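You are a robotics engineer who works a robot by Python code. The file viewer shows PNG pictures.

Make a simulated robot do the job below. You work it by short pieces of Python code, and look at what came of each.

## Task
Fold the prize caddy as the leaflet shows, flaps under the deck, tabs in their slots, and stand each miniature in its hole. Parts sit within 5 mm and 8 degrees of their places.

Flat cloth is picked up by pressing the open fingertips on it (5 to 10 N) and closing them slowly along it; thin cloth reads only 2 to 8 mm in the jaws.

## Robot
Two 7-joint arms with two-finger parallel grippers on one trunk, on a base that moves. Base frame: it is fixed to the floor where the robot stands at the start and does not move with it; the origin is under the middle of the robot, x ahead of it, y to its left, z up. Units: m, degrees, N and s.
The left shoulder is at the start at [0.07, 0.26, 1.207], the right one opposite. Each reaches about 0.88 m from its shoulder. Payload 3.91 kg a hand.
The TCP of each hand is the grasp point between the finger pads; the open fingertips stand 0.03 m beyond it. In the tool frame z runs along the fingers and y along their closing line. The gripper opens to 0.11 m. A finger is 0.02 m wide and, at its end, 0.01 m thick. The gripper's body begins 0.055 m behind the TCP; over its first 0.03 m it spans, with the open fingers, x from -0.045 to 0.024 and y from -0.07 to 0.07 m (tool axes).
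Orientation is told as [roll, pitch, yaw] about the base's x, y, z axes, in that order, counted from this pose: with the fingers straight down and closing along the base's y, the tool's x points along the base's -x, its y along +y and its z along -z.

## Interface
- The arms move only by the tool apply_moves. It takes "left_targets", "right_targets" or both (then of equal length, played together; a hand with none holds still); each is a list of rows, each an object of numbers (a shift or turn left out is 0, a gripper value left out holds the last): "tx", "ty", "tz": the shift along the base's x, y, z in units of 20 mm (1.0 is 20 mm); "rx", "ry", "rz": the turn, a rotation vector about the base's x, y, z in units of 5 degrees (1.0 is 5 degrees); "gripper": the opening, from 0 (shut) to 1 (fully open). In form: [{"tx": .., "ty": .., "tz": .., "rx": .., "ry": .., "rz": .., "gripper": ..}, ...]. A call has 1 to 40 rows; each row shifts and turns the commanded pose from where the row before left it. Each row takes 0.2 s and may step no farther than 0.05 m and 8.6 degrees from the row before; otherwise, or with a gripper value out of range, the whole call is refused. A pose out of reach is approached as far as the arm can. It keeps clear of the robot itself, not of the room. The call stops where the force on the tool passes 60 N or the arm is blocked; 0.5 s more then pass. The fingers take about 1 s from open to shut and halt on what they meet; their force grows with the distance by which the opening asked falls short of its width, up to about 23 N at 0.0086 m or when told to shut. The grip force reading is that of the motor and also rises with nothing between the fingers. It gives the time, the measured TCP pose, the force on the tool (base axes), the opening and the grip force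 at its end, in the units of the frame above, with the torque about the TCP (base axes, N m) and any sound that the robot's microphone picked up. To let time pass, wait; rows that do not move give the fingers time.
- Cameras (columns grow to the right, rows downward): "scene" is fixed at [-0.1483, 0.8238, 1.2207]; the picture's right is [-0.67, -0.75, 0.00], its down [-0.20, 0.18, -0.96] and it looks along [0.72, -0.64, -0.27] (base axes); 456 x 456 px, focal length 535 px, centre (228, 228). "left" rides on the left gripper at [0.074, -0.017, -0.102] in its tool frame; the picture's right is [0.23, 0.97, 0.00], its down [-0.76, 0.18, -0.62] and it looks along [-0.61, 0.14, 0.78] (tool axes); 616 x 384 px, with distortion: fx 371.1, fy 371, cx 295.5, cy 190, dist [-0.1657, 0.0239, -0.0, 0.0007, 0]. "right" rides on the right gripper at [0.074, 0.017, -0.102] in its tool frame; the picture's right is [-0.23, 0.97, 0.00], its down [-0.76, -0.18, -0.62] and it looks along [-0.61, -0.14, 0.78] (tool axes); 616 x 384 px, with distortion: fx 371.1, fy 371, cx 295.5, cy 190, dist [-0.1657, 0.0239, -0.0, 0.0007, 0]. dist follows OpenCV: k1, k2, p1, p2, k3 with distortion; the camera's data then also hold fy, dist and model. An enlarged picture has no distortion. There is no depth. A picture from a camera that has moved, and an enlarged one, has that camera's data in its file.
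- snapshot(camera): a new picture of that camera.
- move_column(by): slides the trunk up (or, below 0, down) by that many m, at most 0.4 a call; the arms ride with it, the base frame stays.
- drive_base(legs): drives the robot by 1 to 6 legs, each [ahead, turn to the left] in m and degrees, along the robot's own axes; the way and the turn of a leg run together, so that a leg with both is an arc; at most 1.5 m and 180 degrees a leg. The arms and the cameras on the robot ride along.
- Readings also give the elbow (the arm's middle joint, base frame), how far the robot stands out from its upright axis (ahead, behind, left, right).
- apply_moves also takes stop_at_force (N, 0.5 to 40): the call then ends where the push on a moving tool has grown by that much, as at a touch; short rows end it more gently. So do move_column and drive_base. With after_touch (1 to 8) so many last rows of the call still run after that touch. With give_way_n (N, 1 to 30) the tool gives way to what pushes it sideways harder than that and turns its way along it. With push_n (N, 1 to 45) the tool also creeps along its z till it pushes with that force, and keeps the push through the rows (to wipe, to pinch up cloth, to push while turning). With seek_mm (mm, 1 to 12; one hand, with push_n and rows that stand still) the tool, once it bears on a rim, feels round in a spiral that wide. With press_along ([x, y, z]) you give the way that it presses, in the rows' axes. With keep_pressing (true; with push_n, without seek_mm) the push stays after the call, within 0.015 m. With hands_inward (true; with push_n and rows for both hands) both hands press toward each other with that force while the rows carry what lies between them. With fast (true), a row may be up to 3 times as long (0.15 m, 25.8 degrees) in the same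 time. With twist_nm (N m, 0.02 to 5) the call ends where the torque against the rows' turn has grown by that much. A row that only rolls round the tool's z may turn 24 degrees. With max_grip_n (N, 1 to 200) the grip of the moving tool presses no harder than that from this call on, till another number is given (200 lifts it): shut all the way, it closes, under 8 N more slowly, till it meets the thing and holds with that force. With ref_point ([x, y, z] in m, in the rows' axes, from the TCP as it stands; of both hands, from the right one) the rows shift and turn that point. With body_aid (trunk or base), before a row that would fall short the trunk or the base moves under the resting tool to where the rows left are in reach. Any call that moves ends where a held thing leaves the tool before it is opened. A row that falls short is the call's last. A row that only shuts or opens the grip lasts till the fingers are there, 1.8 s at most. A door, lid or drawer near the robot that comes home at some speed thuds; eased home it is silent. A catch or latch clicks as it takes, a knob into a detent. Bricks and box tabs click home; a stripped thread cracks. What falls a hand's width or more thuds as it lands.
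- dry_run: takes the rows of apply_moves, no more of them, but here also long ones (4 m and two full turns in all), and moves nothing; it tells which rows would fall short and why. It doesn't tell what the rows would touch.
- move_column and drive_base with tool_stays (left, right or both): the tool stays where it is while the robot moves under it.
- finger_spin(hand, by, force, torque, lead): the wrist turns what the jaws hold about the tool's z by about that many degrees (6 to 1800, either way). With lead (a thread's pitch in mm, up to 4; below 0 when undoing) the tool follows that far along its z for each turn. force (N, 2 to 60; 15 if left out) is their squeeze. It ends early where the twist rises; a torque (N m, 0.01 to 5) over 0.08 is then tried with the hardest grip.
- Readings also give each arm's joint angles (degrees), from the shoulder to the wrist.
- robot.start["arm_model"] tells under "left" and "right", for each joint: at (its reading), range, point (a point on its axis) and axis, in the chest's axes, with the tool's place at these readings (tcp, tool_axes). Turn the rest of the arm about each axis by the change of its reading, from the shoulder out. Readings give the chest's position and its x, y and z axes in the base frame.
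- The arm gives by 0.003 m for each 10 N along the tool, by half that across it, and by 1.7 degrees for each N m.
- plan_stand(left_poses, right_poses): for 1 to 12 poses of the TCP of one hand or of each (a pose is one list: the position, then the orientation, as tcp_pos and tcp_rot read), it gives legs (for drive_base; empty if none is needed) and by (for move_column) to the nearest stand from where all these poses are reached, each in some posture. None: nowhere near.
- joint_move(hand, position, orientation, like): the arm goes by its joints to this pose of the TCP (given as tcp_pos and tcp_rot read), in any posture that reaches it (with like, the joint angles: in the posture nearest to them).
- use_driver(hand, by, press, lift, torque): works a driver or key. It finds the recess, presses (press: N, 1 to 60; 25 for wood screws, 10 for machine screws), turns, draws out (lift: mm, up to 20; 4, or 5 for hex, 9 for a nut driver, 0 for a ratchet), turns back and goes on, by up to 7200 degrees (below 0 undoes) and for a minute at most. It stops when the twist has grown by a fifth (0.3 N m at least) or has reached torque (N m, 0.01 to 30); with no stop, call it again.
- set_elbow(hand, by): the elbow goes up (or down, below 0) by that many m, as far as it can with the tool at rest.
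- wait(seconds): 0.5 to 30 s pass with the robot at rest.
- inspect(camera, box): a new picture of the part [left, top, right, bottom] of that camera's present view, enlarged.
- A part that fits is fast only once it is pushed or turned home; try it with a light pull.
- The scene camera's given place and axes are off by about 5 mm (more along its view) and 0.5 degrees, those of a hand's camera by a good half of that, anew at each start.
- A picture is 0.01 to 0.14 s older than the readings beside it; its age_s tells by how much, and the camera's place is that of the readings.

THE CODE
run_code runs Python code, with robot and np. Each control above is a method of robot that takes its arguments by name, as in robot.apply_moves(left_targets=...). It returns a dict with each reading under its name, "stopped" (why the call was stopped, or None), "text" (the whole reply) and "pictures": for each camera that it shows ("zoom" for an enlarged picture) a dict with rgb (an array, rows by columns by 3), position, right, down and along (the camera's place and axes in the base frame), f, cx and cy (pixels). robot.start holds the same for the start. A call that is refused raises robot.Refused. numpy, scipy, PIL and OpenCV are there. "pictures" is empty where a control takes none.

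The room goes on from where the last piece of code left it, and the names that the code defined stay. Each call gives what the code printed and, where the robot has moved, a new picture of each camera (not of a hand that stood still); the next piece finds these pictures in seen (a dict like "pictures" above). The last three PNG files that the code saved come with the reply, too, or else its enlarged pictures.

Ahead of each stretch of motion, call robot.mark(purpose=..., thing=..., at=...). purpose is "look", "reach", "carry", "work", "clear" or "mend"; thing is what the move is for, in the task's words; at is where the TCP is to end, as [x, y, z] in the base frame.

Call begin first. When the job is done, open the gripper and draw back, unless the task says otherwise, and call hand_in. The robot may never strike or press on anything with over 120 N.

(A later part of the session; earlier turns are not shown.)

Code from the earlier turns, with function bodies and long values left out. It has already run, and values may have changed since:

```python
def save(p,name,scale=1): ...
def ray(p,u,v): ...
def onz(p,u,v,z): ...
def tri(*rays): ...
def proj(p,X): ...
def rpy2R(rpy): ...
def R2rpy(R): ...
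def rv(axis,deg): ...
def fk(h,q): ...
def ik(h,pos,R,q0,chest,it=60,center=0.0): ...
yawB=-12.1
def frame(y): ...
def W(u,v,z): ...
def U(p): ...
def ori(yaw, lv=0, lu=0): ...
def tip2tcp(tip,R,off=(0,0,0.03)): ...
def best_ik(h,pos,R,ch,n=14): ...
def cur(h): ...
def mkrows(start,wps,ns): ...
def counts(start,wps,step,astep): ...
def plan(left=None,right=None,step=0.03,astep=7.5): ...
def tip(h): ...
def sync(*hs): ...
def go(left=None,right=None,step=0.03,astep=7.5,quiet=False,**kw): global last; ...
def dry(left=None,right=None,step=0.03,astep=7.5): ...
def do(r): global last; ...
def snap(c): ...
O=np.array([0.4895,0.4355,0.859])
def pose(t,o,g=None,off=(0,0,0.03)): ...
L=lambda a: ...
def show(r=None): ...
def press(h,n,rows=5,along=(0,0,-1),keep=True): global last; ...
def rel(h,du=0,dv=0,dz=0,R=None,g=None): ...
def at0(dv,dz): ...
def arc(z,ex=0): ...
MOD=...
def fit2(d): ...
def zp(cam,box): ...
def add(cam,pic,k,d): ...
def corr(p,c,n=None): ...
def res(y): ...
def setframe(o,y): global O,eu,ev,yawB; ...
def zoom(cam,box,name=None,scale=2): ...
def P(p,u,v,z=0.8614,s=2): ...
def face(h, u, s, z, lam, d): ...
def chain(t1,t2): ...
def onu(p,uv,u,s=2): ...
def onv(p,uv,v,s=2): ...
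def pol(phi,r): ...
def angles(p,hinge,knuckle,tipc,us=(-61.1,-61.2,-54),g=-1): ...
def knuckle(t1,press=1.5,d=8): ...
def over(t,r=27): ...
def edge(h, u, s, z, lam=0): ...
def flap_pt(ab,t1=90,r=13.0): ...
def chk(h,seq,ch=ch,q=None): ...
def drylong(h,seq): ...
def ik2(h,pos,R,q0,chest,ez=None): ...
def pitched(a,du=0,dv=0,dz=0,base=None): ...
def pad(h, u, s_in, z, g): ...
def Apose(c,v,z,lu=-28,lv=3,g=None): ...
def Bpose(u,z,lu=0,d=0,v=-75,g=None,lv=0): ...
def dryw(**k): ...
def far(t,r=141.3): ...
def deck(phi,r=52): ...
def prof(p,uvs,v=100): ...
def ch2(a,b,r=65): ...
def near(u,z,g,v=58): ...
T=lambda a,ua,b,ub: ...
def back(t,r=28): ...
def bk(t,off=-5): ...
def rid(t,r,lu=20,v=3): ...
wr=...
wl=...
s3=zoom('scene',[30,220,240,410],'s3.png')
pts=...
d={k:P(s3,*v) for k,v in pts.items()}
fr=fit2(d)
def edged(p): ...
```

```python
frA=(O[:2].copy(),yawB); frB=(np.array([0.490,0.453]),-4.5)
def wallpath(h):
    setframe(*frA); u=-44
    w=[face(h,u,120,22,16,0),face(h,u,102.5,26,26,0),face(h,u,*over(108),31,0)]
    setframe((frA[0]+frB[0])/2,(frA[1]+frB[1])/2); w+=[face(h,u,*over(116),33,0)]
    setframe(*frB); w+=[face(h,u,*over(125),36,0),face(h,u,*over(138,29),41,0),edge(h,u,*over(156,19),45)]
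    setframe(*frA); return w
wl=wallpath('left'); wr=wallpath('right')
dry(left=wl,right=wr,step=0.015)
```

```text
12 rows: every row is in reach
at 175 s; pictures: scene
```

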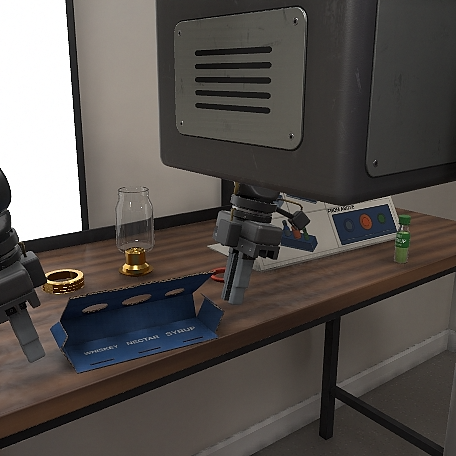

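```python
robot.mark(purpose='work',thing='prize caddy end walls',at=L(wr[-1][0]))
go(left=wl[:5],right=wr[:5],step=0.015,quiet=True); setframe(*frB); show()
s3=zoom('scene',[30,220,240,410],'s3.png')
```

```text
t 177.4 []
  left tip [-42.5  93.3  18. ] rot [0.0, -36.1, -94.3] Fuvz [-0.3 -0.1  0.2] T [-0.01, -0.05, -0.04] open 0.0093 0.1 cmd-meas [-1.5  1.4  1.5] q [  76   43 -120  112  -24   -4   54]
  right tip [-42.5 -94.7  20.5] rot [0.1, -35.7, 85.3] Fuvz [0.8 0.5 0. ] T [0.01, 0.02, 0.0] open 0.0098 0.0 cmd-meas [-1.5 -0.2 -1.2] q [ 59  35 -94 113 -42 -19  62]
at 177 s; pictures: scene, right, left, s3.png
```

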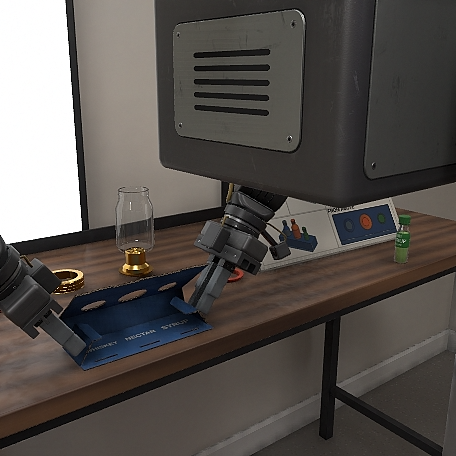

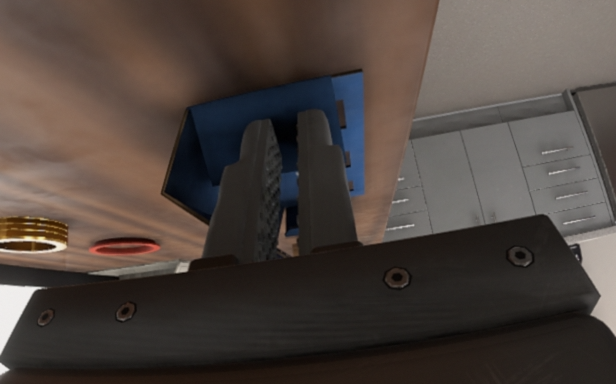

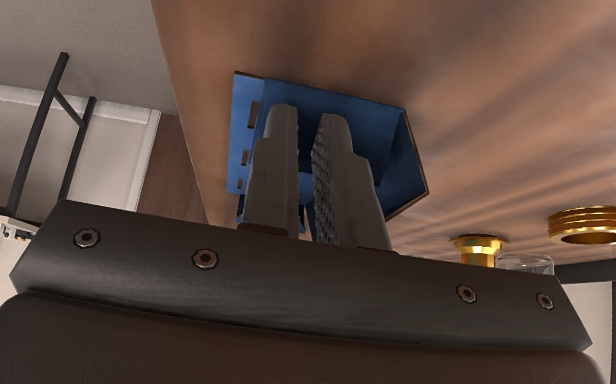

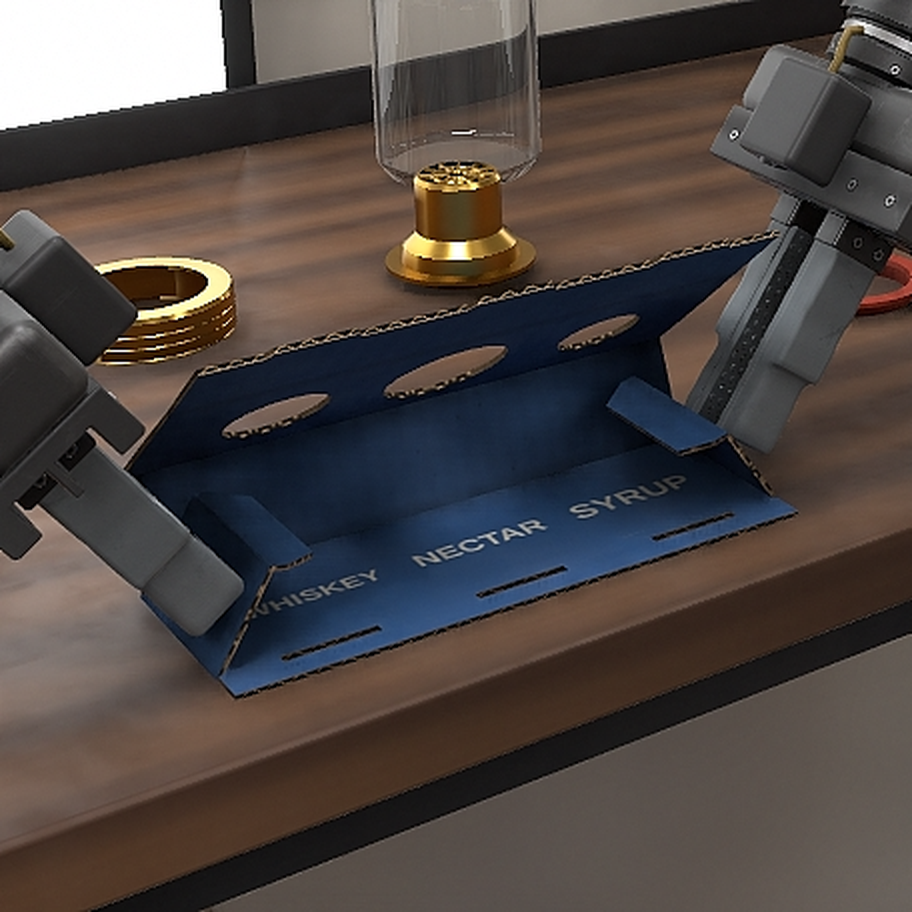

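```python
pts={'frontL':(236,694),'slotL_a':(281,657),'slotL_c':(383,629),'frontR':(795,510),'slotR_a':(650,535),'slotR_c':(735,516),'hingeR_front':(772,495),'hingeL_front':(221,676)}
d={k:P(s3,*v) for k,v in pts.items()}
for k,v in d.items(): print(k,U(v),MOD[k])
fr=fit2(d); setframe(*fr); show()
angles(s3,(771,495),(727,438),(675,453))
angles(s3,(223,676),(273,570),(311,558),g=1)
```

```text
frontL [-73.9  98.4   1.9] (-73.9, 100)
slotL_a [-62.   79.4   1.9] (-61, 80.7)
slotL_c [-64.9  47.5   1.9] (-64.4, 49)
frontR [ -74.7 -100.4    1.9] (-73.9, -100)
slotR_a [-60.9 -51.1   1.9] (-60.8, -49)
slotR_c [-66.2 -81.6   1.9] (-64.6, -80.7)
hingeR_front [ -60.7 -100.7    1.9] (-61.1, -100.2)
hingeL_front [-61.7  98.    1.9] (-61.1, 100.2)
fit [0.4894 0.4517] -4.505733579492597 res [0.5 0.5 0.2 1.  0.9 1.2 1.3 0.9]
t 177.4 []
  left tip [-41.9  94.6  18. ] rot [0.0, -36.1, -94.3] Fuvz [-0.3 -0.1  0.2] T [-0.01, -0.05, -0.04] open 0.0093 0.1 cmd-meas [-1.5  1.4  1.5] q [  76   43 -120  112  -24   -4   54]
  right tip [-42.  -93.4  20.5] rot [0.1, -35.7, 85.3] Fuvz [0.8 0.5 0. ] T [0.01, 0.02, 0.0] open 0.0098 0.0 cmd-meas [-1.5 -0.2 -1.2] q [ 59  35 -94 113 -42 -19  62]
[-61.1 -98.3   2.6] [-61.2 -80.4  28.8] [-54.  -64.2  25.2] l 31.7 16.6 wall 124.3 flap abs 192.5 rel 68.2
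[-61.1  98.7   1.6] [-61.2  81.1  30.7] [-54.   66.1  26.9] l 34.0 15.5 wall 121.2 flap abs 194.2 rel 73.0
at 177 s; pictures: none, as the robot has not moved
```

```python
u=-44
wl=[face('left',u,*over(138,29),41,0),edge('left',u,*over(156,20),45)]
wr=[face('right',u,*over(138,29),41,0),edge('right',u,*over(158,20),45)]
go(left=wl,right=wr,step=0.006)
s3=zoom('scene',[30,220,240,410],'s3.png')
```

```text
t 178.8 []
  left tip [-41.5  76.   19.4] rot [0.0, -45.1, -94.5] Fuvz [-0.5  1.2 -0.3] T [0.03, 0.02, -0.01] open 0.0093 0.1 cmd-meas [-2.5 -0.  -0.4] q [  71   45 -118  109  -18    2   49]
  right tip [-43.1 -76.   19. ] rot [0.2, -44.9, 85.2] Fuvz [-0.4  0.2  0.8] T [0.02, -0.06, 0.01] open 0.0098 0.0 cmd-meas [-0.8  0.4 -0.7] q [ 54  37 -92 110 -33 -13  53]
at 179 s; pictures: scene, right, left, s3.png
```

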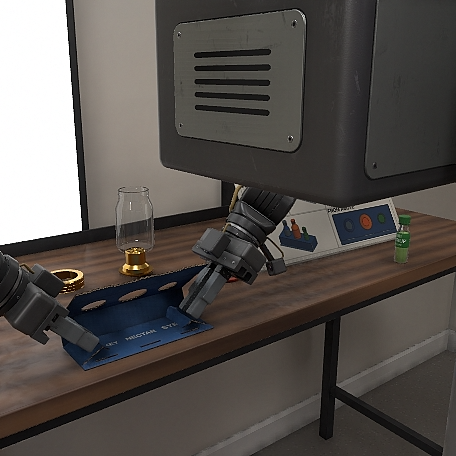

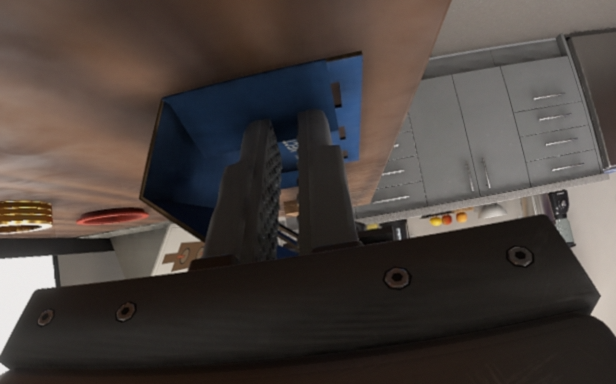

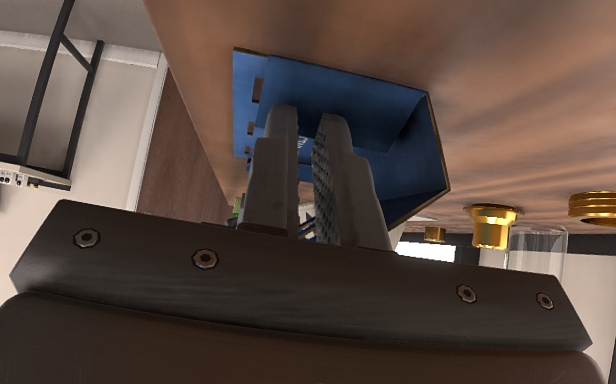

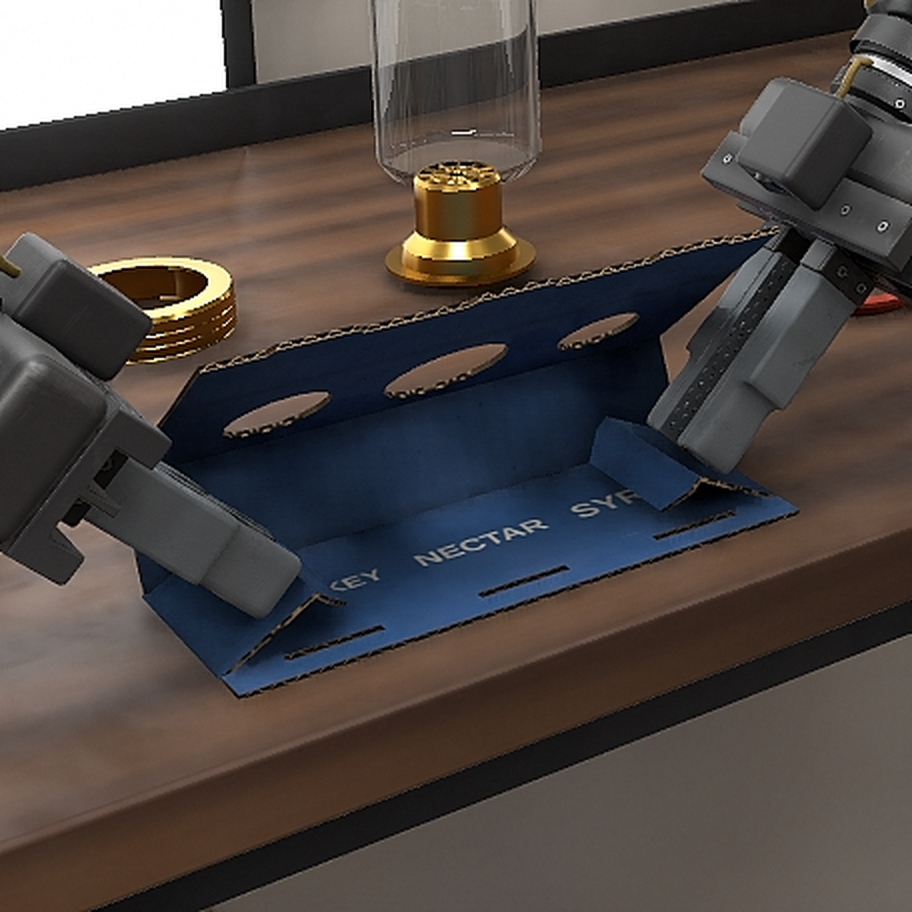

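```python
angles(s3,(775,495),(700,482),(661,511))
angles(s3,(225,676),(319,598),(345,621),g=1)
zl=zoom('scene',[70,335,125,385],'zl.png')
```

```text
[ -61.1 -100.     2.1] [-61.2 -69.3  15.9] [-54.  -58.2   5.6] l 33.7 15.1 wall 155.8 flap abs 222.9 rel 67.1
[-61.1  98.1   1.4] [-61.2  67.4  17. ] [-54.   56.5   2.5] l 34.4 18.1 wall 153.1 flap abs 233.1 rel 80.0
at 179 s; pictures: zl.png
```

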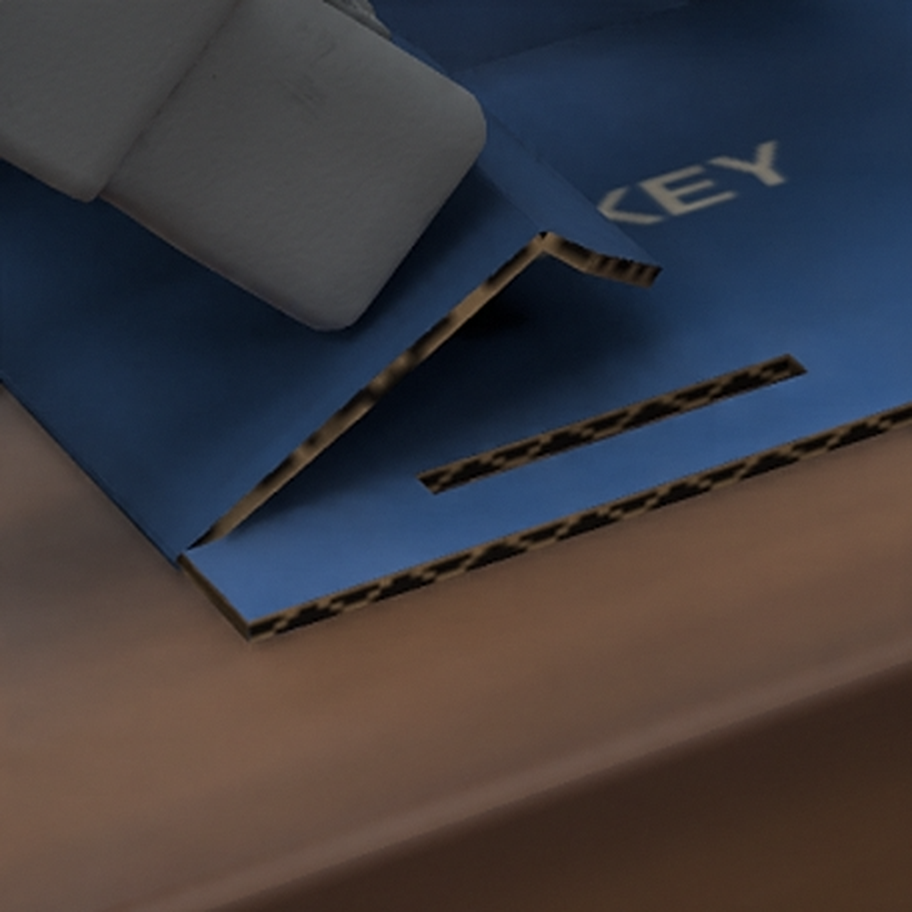

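```python
angles(zl,(190,555),(543,243),(657,276),g=1)
setframe(W(0,-1,0)[:2],yawB)
u=-44
wl=[rel('left',dz=-2.5),rel('left',dz=-2.5),rel('left',dz=-2.5),face('left',u,*over(135,29),40,0),face('left',u,*over(112),32,0),face('left',u,106,27,25,0),face('left',u,110,27,24,0),face('left',u,110,27,24,0)]
wr=[rel('right',dz=-1.8),rel('right',dz=-1.8),rel('right',dz=-1.8),face('right',u,*over(135,29),40,0),face('right',u,*over(112),32,0),face('right',u+2,110,30,25,0),face('right',0,112,63,13,0),pose((5,-35,62),(90,0,0))]
dry(left=wl,right=wr,step=0.025)
robot.mark(purpose='work',thing='prize caddy end walls',at=L(wr[0][0]))
go(left=wl[:3],right=wr[:3],step=0.025)
robot.mark(purpose='reach',thing='prize caddy deck',at=L(wr[-1][0]))
go(left=wl[3:],right=wr[3:],step=0.025)
s3=zoom('scene',[30,220,240,410],'s3.png')
```

```text
[-61.1  98.6   1.2] [-61.2  68.3  18.1] [-54.   55.9   8.1] l 34.7 15.9 wall 150.8 flap abs 218.9 rel 68.0
14 rows: every row is in reach
t 179.4 ['left_mean force: [0.14, -0.37, 1.43]', 'right_mean force: [0.13, -0.15, 1.04]']
  left tip [-44.5  75.6  16.1] rot [0.0, -45.1, -94.6] Fuvz [-0.4  0.2  0.6] T [-0.05, 0.03, -0.03] open 0.0093 0.0 cmd-meas [0.4 1.3 0.4] q [  70   44 -118  109  -17    2   49]
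  right tip [-43.  -74.9  18.4] rot [0.2, -44.9, 85.3] Fuvz [0.2 0.5 0.7] T [0.02, -0.04, 0.03] open 0.0098 0.0 cmd-meas [-1.   0.3 -1.9] q [ 53  37 -92 110 -33 -13  53]
t 182.2 []
  left tip [-43.1 117.5  22.4] rot [0.0, -23.7, -94.4] Fuvz [-0.5  0.3 -0.8] T [0.03, -0.02, 0.01] open 0.0093 0.0 cmd-meas [-0.9  1.7  0.4] q [  82   39 -122  116  -36  -11   64]
  right tip [  7.6 -36.2  63.1] rot [0.1, 0.2, 85.2] Fuvz [-0.5 -0.3  0.4] T [0.01, -0.02, 0.04] open 0.0098 0.0 cmd-meas [-2.7  1.1 -1.1] q [  86   -3 -110   92  -70   -4   97]
at 182 s; pictures: scene, right, left, s3.png
```

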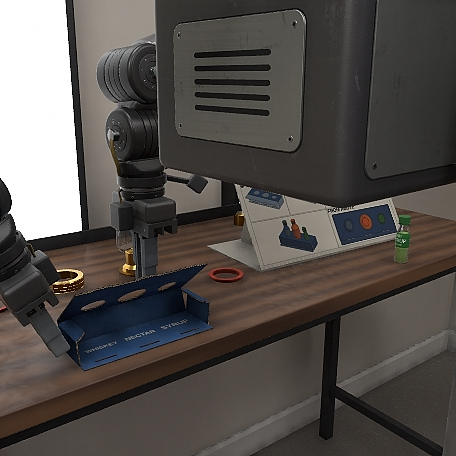

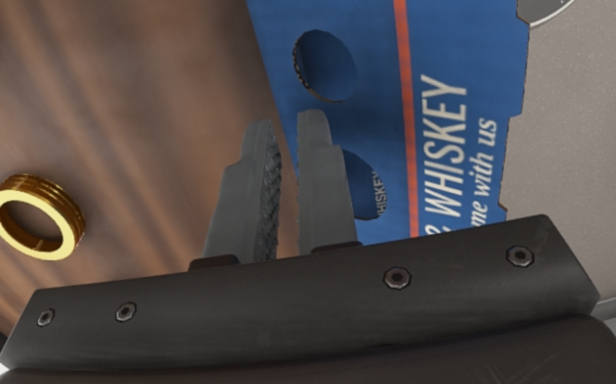

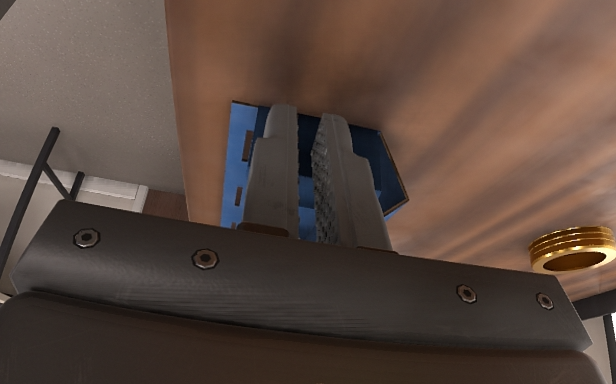

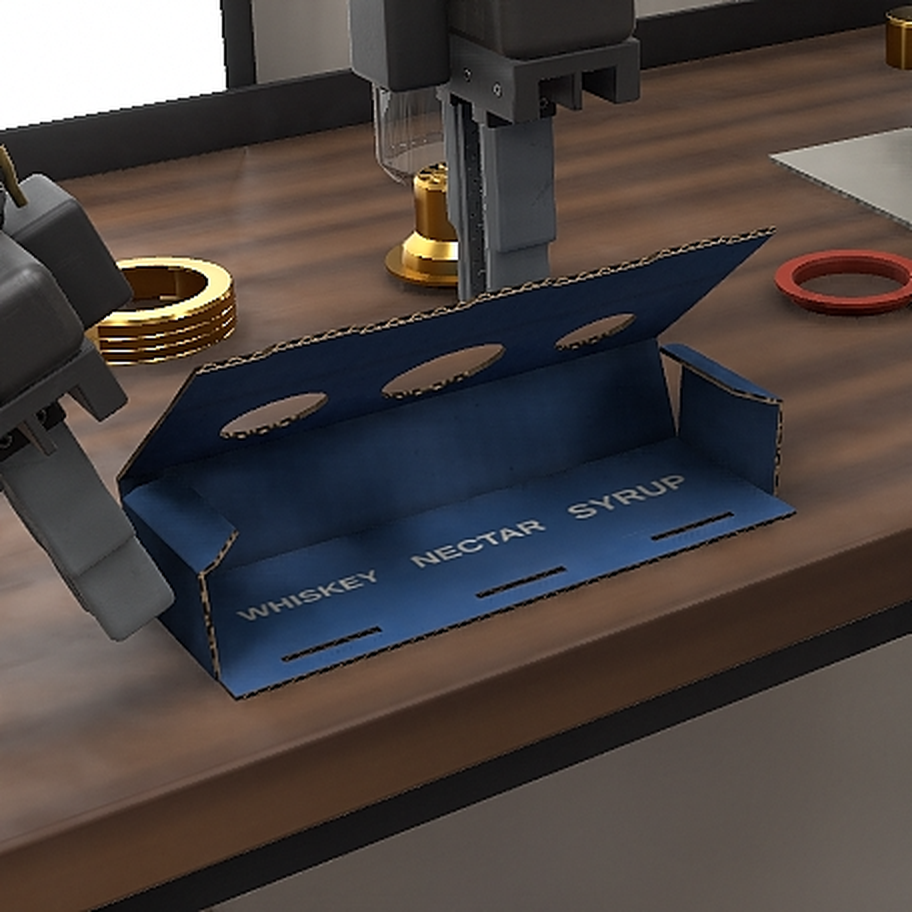

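```python
pts={'frontL':(235,696),'slotL_a':(281,658),'slotL_c':(383,630),'frontR':(795,510),'slotR_a':(650,535),'slotR_c':(735,516),'hingeR_front':(773,495),'hingeL_front':(221,678),'c1R':(676,437)}
d={k:P(s3,*v) for k,v in pts.items()}
fr=fit2(d); setframe(*fr); show()
angles(s3,(774,495),(777,402),(722,392))
angles(s3,(220,678),(205,573),(238,533),g=1)
print('left prof'); prof(s3,[(120,482),(198,373)],v=100)
print('right prof'); prof(s3,[(657,337),(775,231)],v=-100)
zr=zoom('scene',[170,285,225,335],'zr.png')
```

```text
fit [0.489  0.4524] -4.225954412373425 res [0.6 0.2 0.2 0.7 1.3 1.  0.8 0.8 1.2]
t 182.2 []
  left tip [-42.1 116.1  22.4] rot [0.0, -23.7, -94.4] Fuvz [-0.5  0.3 -0.8] T [0.03, -0.02, 0.01] open 0.0093 0.0 cmd-meas [-0.9  1.8  0.4] q [  82   39 -122  116  -36  -11   64]
  right tip [  7.9 -37.9  63.1] rot [0.1, 0.2, 85.2] Fuvz [-0.5 -0.3  0.4] T [0.01, -0.02, 0.04] open 0.0098 0.0 cmd-meas [-2.7  1.1 -1.1] q [  86   -3 -110   92  -70   -4   97]
[-61.1 -99.9   2.2] [ -61.2 -101.4   36.5] [-54.  -83.8  42.3] l 34.3 18.5 wall 87.5 flap abs 161.8 rel 74.3
[-61.1  99.6   1.9] [-61.2 101.6  36.7] [-54.   88.1  42.4] l 34.9 14.7 wall 86.7 flap abs 157.1 rel 70.4
left prof
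   [ 10.5 100.   37.5] len 38.0 ang 74.0
   [-64.2 100.   99.7] len 97.2 ang 140.2
right prof
   [  12.3 -100.    36.7] len 37.8 ang 71.0
   [ -62.7 -100.    98.9] len 97.4 ang 140.3
at 182 s; pictures: zr.png
```

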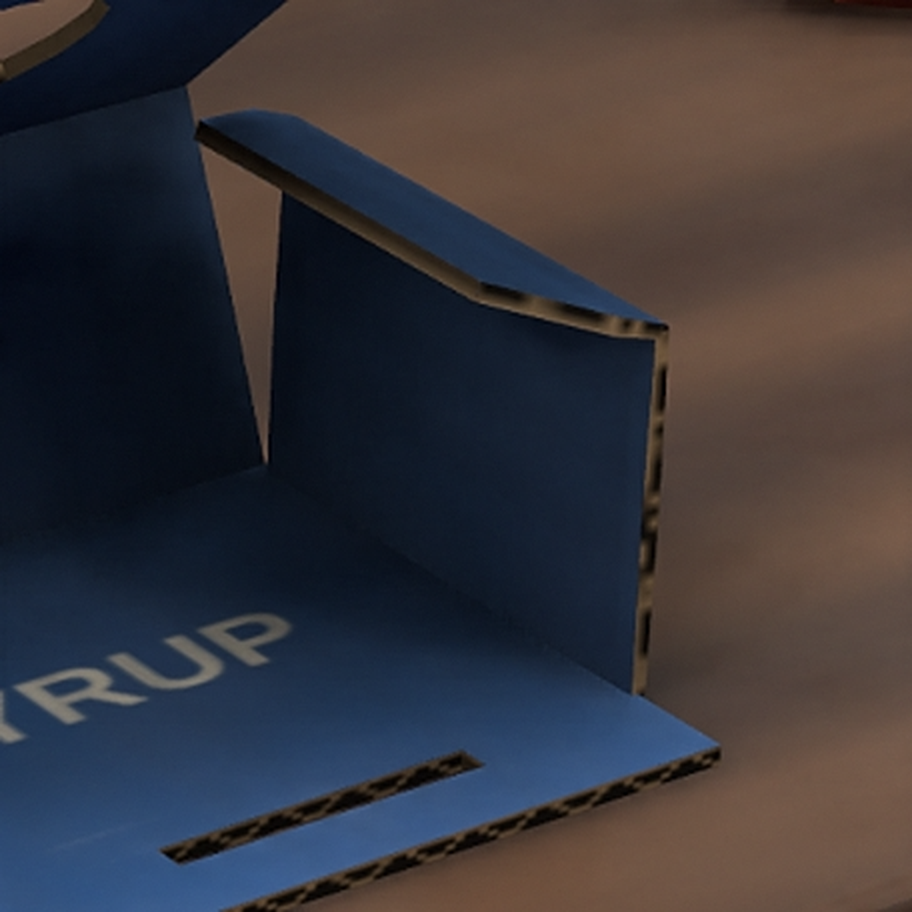

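```python
wr=[pose((4,-35,56),(90,0,0)),pose((-7,-35,48.8),(90,0,0)),pose((-13.5,-35,41.3),(90,0,0))]
wl=[face('left',-42,105,27,22,0),face('left',-42,102.5,27,21,0),face('left',-42,100.5,27,20,0)]
robot.mark(purpose='work',thing='prize caddy deck',at=L(wr[-1][0]))
go(left=wl,right=wr,step=0.006)
s3=zoom('scene',[30,220,240,410],'s3.png')
```

```text
t 183.9 []
  left tip [-41.6 108.9  22.7] rot [-0.1, -20.2, -94.2] Fuvz [-0.5 -0.2  0.9] T [0.01, 0.0, 0.02] open 0.0093 0.0 cmd-meas [-0.4  0.9  0.9] q [  83   36 -122  116  -39  -13   69]
  right tip [-12.6 -34.6  42.6] rot [0.1, 0.2, 85.3] Fuvz [ 0.1 -0.3  1.8] T [-0.02, 0.01, 0.03] open 0.0097 0.0 cmd-meas [-1.  -0.5 -1.3] q [  84   -4 -111   93  -70   -7   99]
at 184 s; pictures: scene, right, left, s3.png
```

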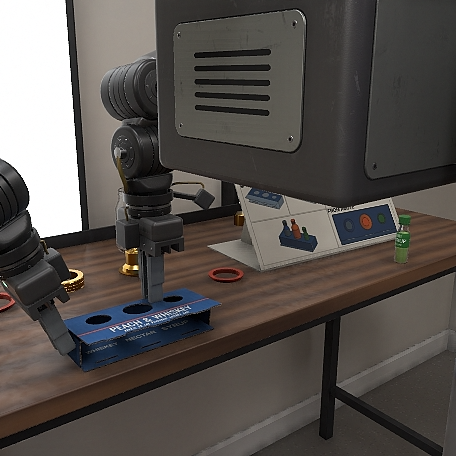

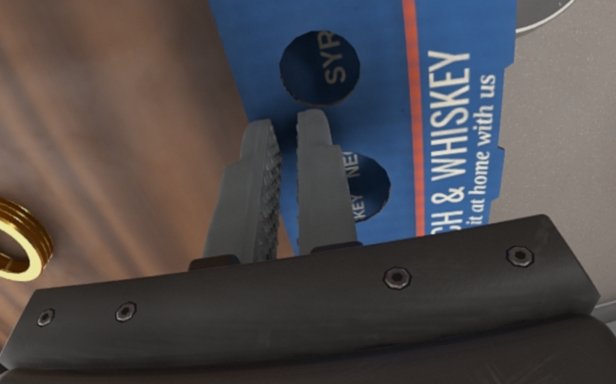

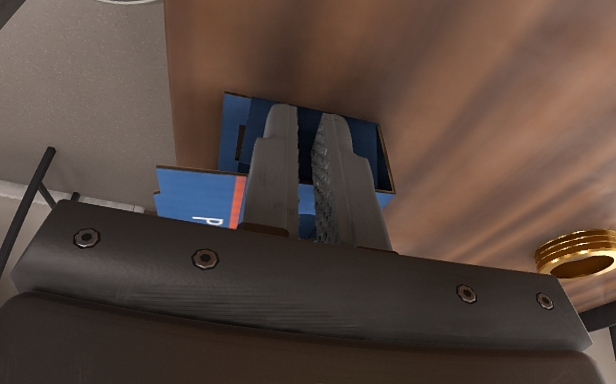

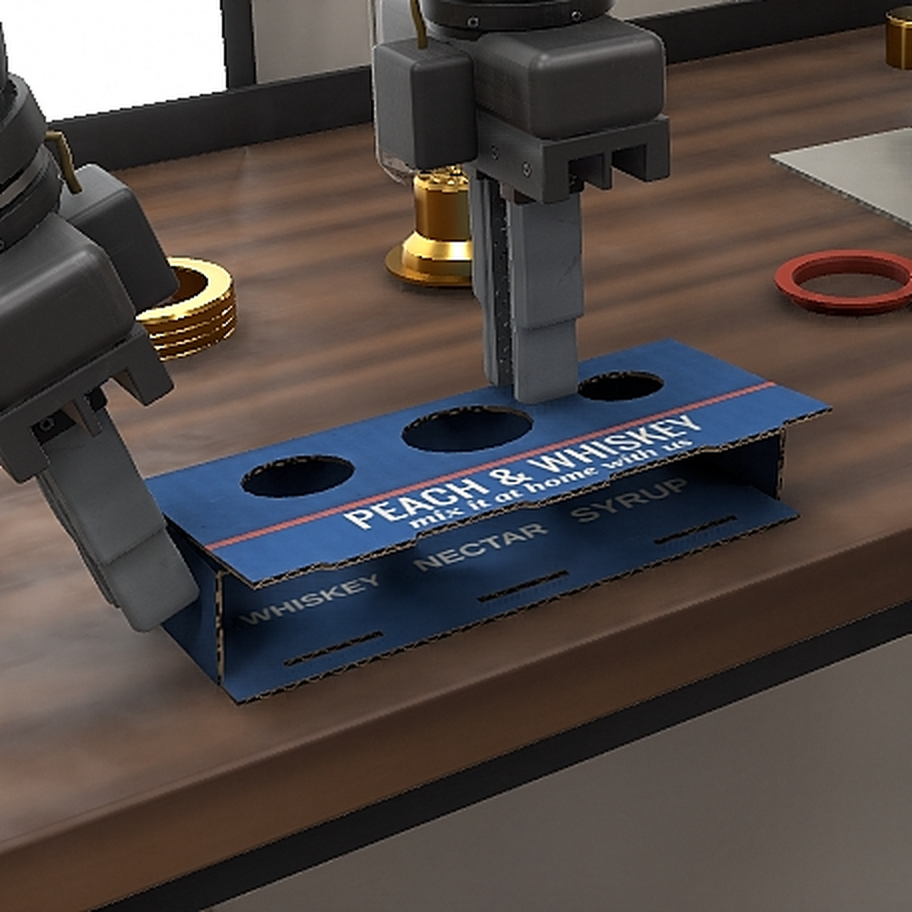

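```python
zr=zoom('scene',[175,285,230,340],'zr.png')
zl=zoom('scene',[55,315,120,380],'zl.png')
l3=zoom('left',[140,60,420,240],'l3.png')
```

```text
at 184 s; pictures: zr.png, zl.png, l3.png
```

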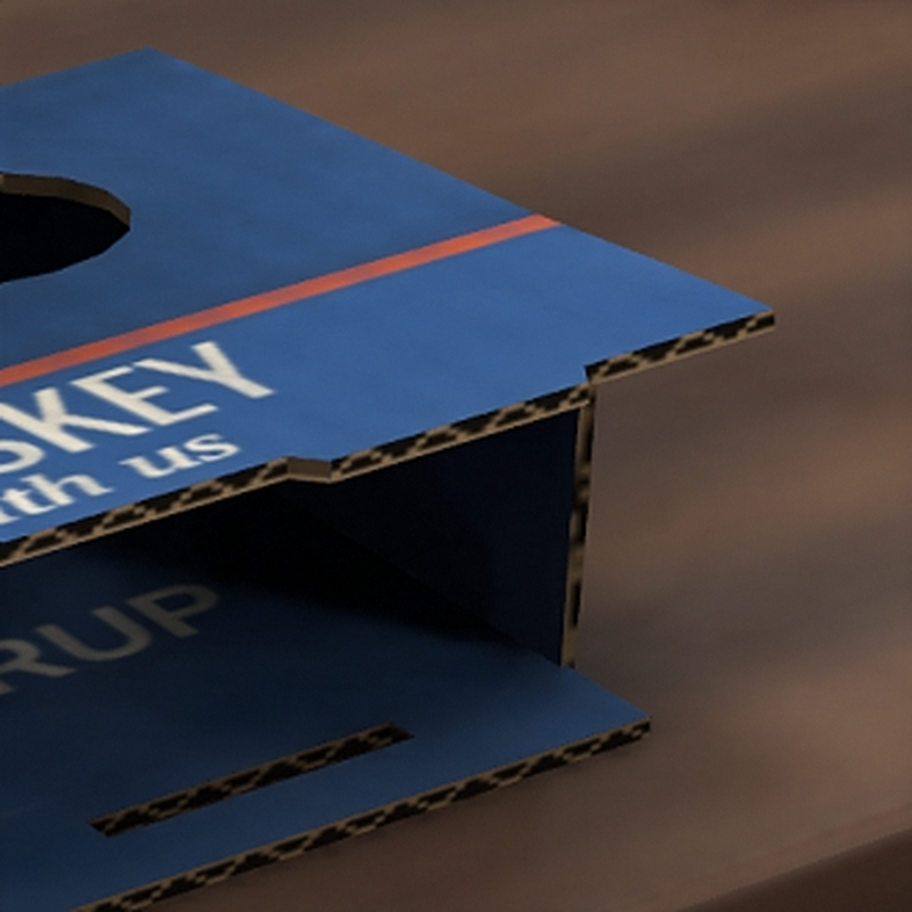

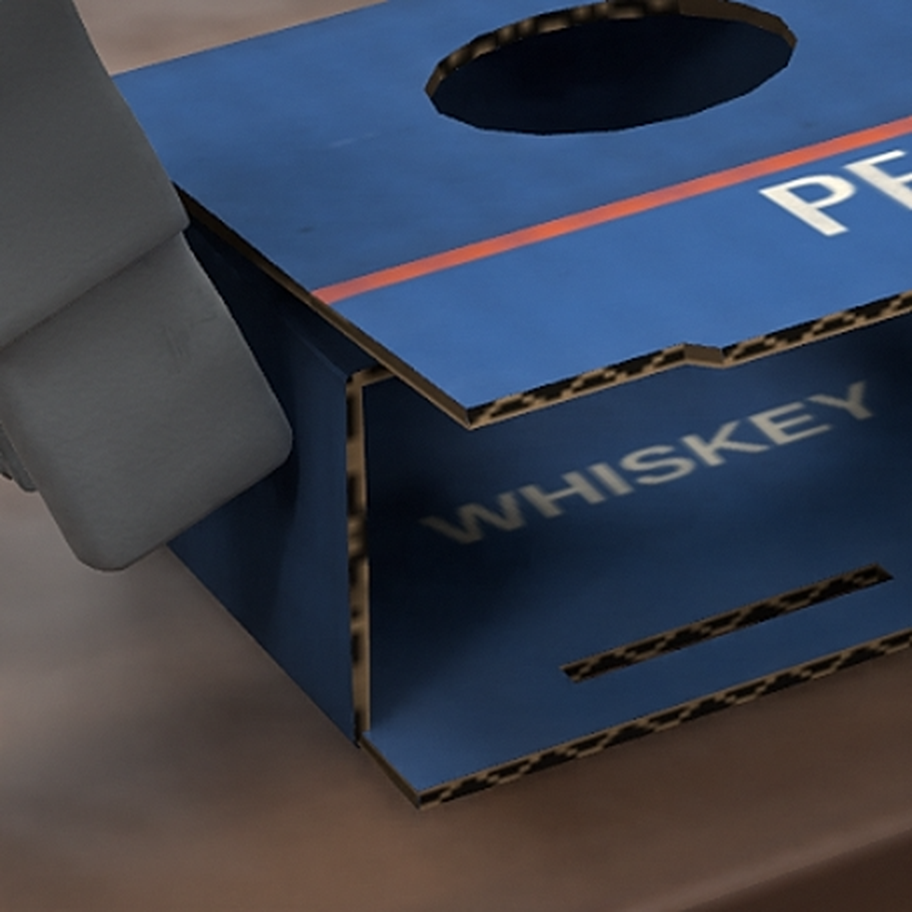

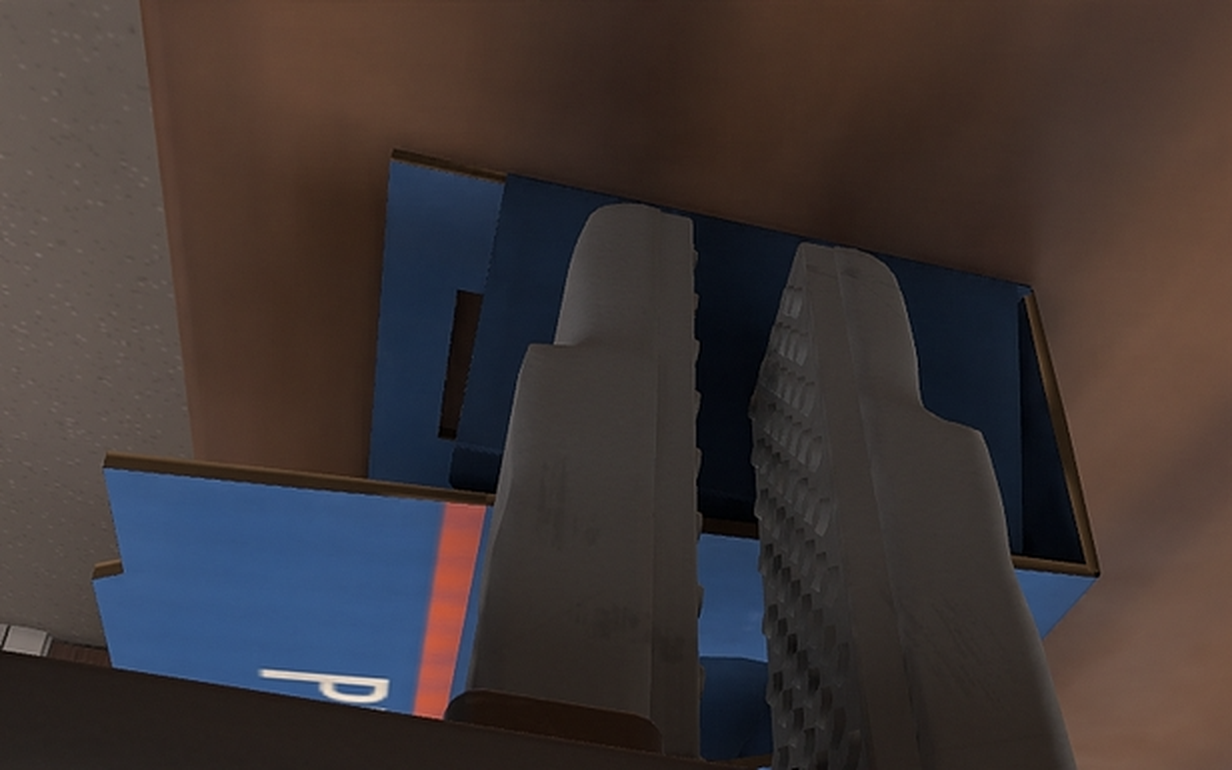

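```python
d={'frontL':P(zl,420,794),'slotL_a':P(zl,558,668),'slotL_c':P(zl,893,575),'hingeL_front':P(zl,365,736),'frontR':P(zr,650,718),'slotR_a':P(zr,88,824),'slotR_c':P(zr,415,736),'hingeR_front':P(zr,566,666)}
fr=fit2(d); setframe(*fr); show()
def wall(p,a,b,g):
    a,b=onu(p,a,-61.1),onu(p,b,-61.2); print(a,b,'wall %.1f'%np.degrees(np.arctan2(b[2]-a[2],g*(b[1]-a[1]))))
wall(zl,(362,736),(355,380),1); wall(zr,(568,666),(586,410),-1)
print('right prof'); prof(zr,[(150,47),(541,213),(773,311)],v=-100)
print('left prof'); prof(zl,[(311,290),(470,410)],v=100)
print([onv(l3,uv,100) for uv in [(391,160),(508,176),(1030,287),(1098,574),(487,506),(105,468)]])
```

```text
fit [0.4858 0.4531] -4.3907239223595615 res [0.1 0.4 0.7 0.6 0.3 0.4 0.4 0.5]
t 183.9 []
  left tip [-38.7 108.3  22.7] rot [-0.1, -20.2, -94.2] Fuvz [-0.5 -0.2  0.9] T [0.01, 0.0, 0.02] open 0.0093 0.0 cmd-meas [-0.4  0.9  0.9] q [  83   36 -122  116  -39  -13   69]
  right tip [ -9.3 -35.1  42.6] rot [0.1, 0.2, 85.3] Fuvz [ 0.1 -0.3  1.8] T [-0.02, 0.01, 0.03] open 0.0097 0.0 cmd-meas [-0.9 -0.5 -1.3] q [  84   -4 -111   93  -70   -7   99]
[-61.1 100.    1.7] [-61.2  98.1  36.8] wall 93.1
[-61.1 -99.9   1.8] [ -61.2 -102.    26.3] wall 85.1
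right prof
   [   7.  -100.    39.3] len 38.9 ang 79.6
   [ -57.3 -100.    44.4] len 64.5 ang 175.5
   [ -91.9 -100.    47.3] len 34.7 ang 175.2
left prof
   [-57.4 100.   44.7] len 72.1 ang 142.7
   [-93.1 100.   48. ] len 35.9 ang 174.7
[array([-73.8, 100. ,   3.5]), array([-61.1, 100. ,   2.1]), array([  0.3, 100. ,   1.8]), array([  6.1, 100. ,  39.8]), array([-57.2, 100. ,  45.2]), array([-91.9, 100. ,  48.6])]
at 184 s; pictures: none, as the robot has not moved
```

```python
go(right=[rel('right',dz=-2.6)])
V=80
wl=[face('left',-38,107,32,18,0),pose((-38,118,56),(-90,8,0),93/110),near(-84.5,50,93,V),near(-84.5,42,93,V)]
dry(left=wl+[near(-83.6,32.3,93,V),near(-80.2,25,87,V),near(-63.3,15.3,65,V)])
zl=zoom('scene',[55,315,120,380],'zl.png')
```

```text
t 184.4 []
  left tip [-38.8 108.4  22.9] rot [-0.2, -20.3, -94.2] Fuvz [ 0.4 -1.  -0.3] T [-0.01, 0.03, 0.03] open 0.0093 0.1 cmd-meas [-0.3  0.8  0.8] q [  83   36 -122  116  -39  -13   68]
  right tip [ -8.8 -36.4  39.9] rot [0.1, 0.2, 85.3] Fuvz [-0.2 -0.   3. ] T [-0.01, 0.01, 0.02] open 0.0098 0.6 cmd-meas [-1.4  0.8 -1.2] q [  84   -4 -111   93  -70   -8   99]
9 rows: every row is in reach
at 184 s; pictures: scene, zl.png
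```

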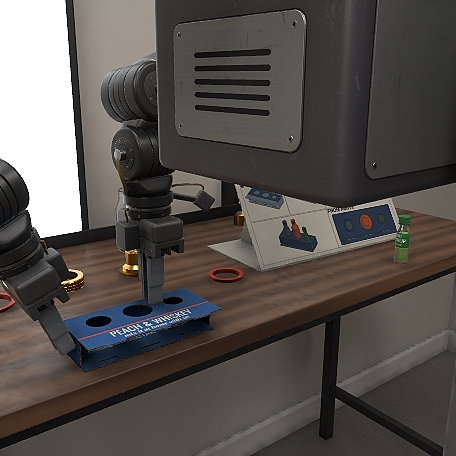

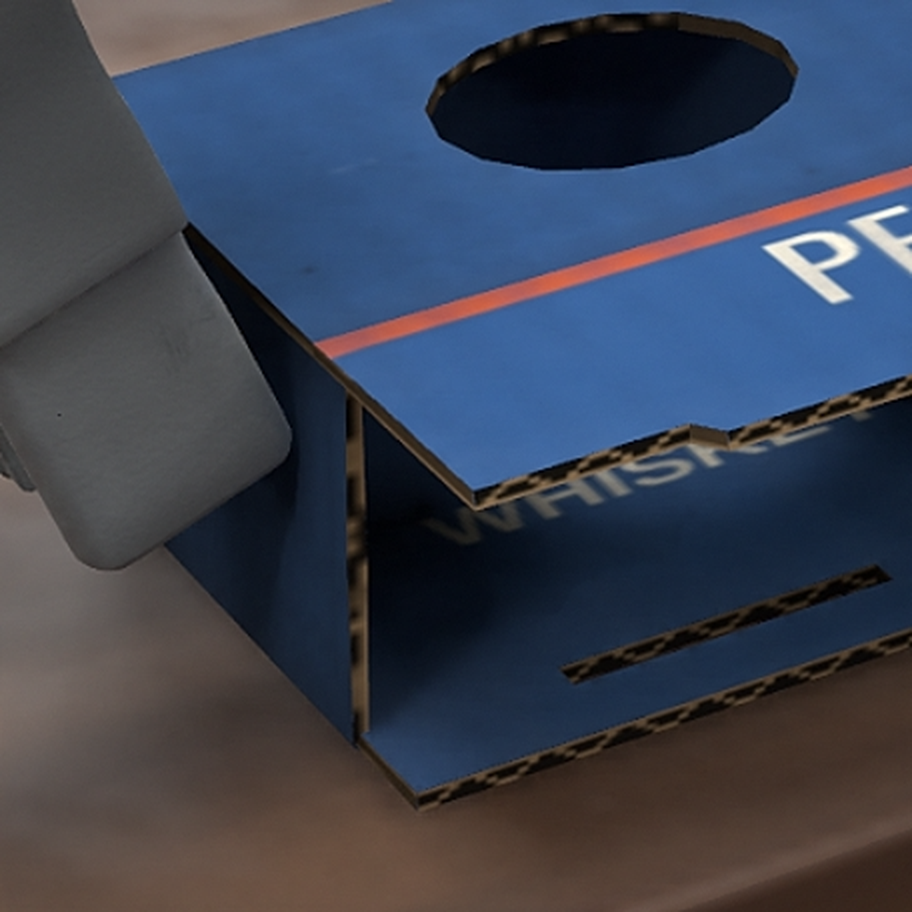

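```python
prof(zl,[(316,342),(476,492)],v=100)
robot.mark(purpose='reach',thing='prize caddy front panel',at=L(wl[-1][0]))
go(left=wl,step=0.015)
s3=zoom('scene',[30,220,240,410],'s3.png')
zl=zoom('scene',[55,315,120,380],'zl.png')
```

```text
[-57.6 100.   39.6] len 69.3 ang 146.2
   [-93.  100.   40.2] len 35.4 ang 179.0
t 186.2 []
  left tip [-37.3  78.5  40.5] rot [-0.1, 0.0, -94.0] Fuvz [0.1 0.2 0. ] T [0.03, 0.01, 0.01] open 0.0924 0.0 cmd-meas [-0.7  1.5  1.5] q [  90   13 -123  114  -59  -13   96]
  right tip [ -8.8 -36.2  39.9] rot [0.1, 0.2, 85.3] Fuvz [ 0.1 -0.2  3.2] T [0.0, 0.0, 0.02] open 0.0098 0.6 cmd-meas [-1.4  0.6 -1.2] q [  84   -4 -111   93  -70   -8   99]
at 186 s; pictures: scene, left, s3.png, zl.png
```

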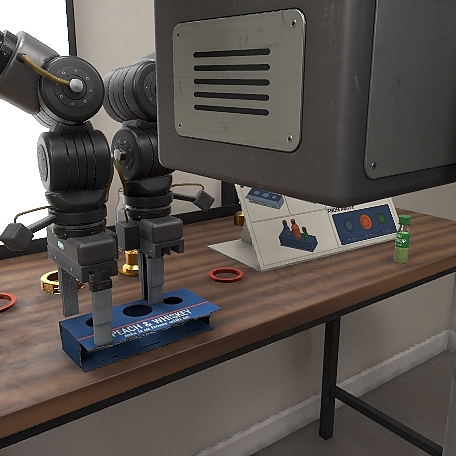

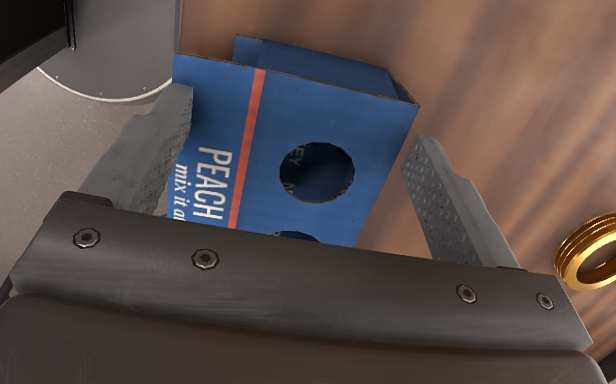

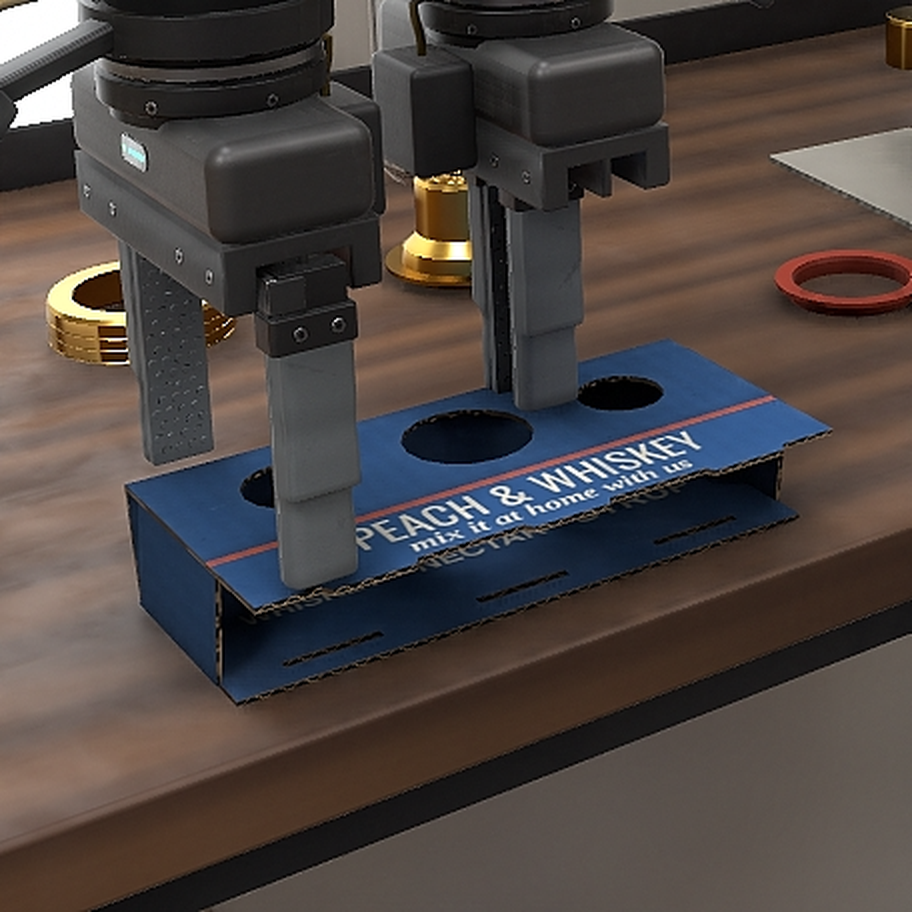

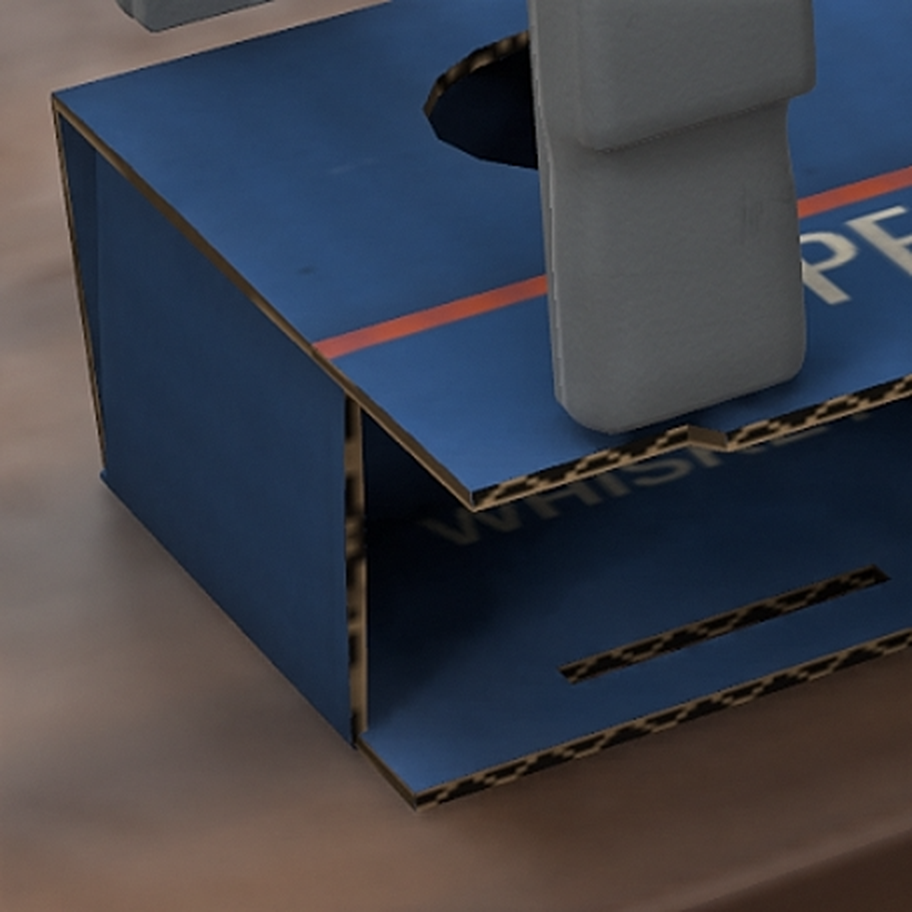

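```python
wl=[near(-84.3,29,93,V)]
robot.mark(purpose='work',thing='prize caddy front panel',at=L(near(-63.3,15.3,65,V)[0]))
go(left=wl,step=0.004,stop_at_force=14)
s3=zoom('scene',[30,220,240,410],'s3.png')
zl=zoom('scene',[55,315,120,380],'zl.png')
```

```text
t 187.3 []
  left tip [-37.2  78.6  32.4] rot [-0.4, -0.1, -94.0] Fuvz [2.  1.  9.1] T [0.05, 0.31, -0.04] open 0.0921 0.1 cmd-meas [-0.8  1.3 -3.4] q [  89   13 -123  113  -59  -13   95]
  right tip [ -9.3 -36.2  40.4] rot [0.2, 0.2, 85.3] Fuvz [-0.3  0.3  4.6] T [0.04, 0.09, 0.0] open 0.0099 0.8 cmd-meas [-0.9  0.6 -1.7] q [  84   -4 -111   93  -70   -8   99]
at 188 s; pictures: scene, left, s3.png, zl.png
```

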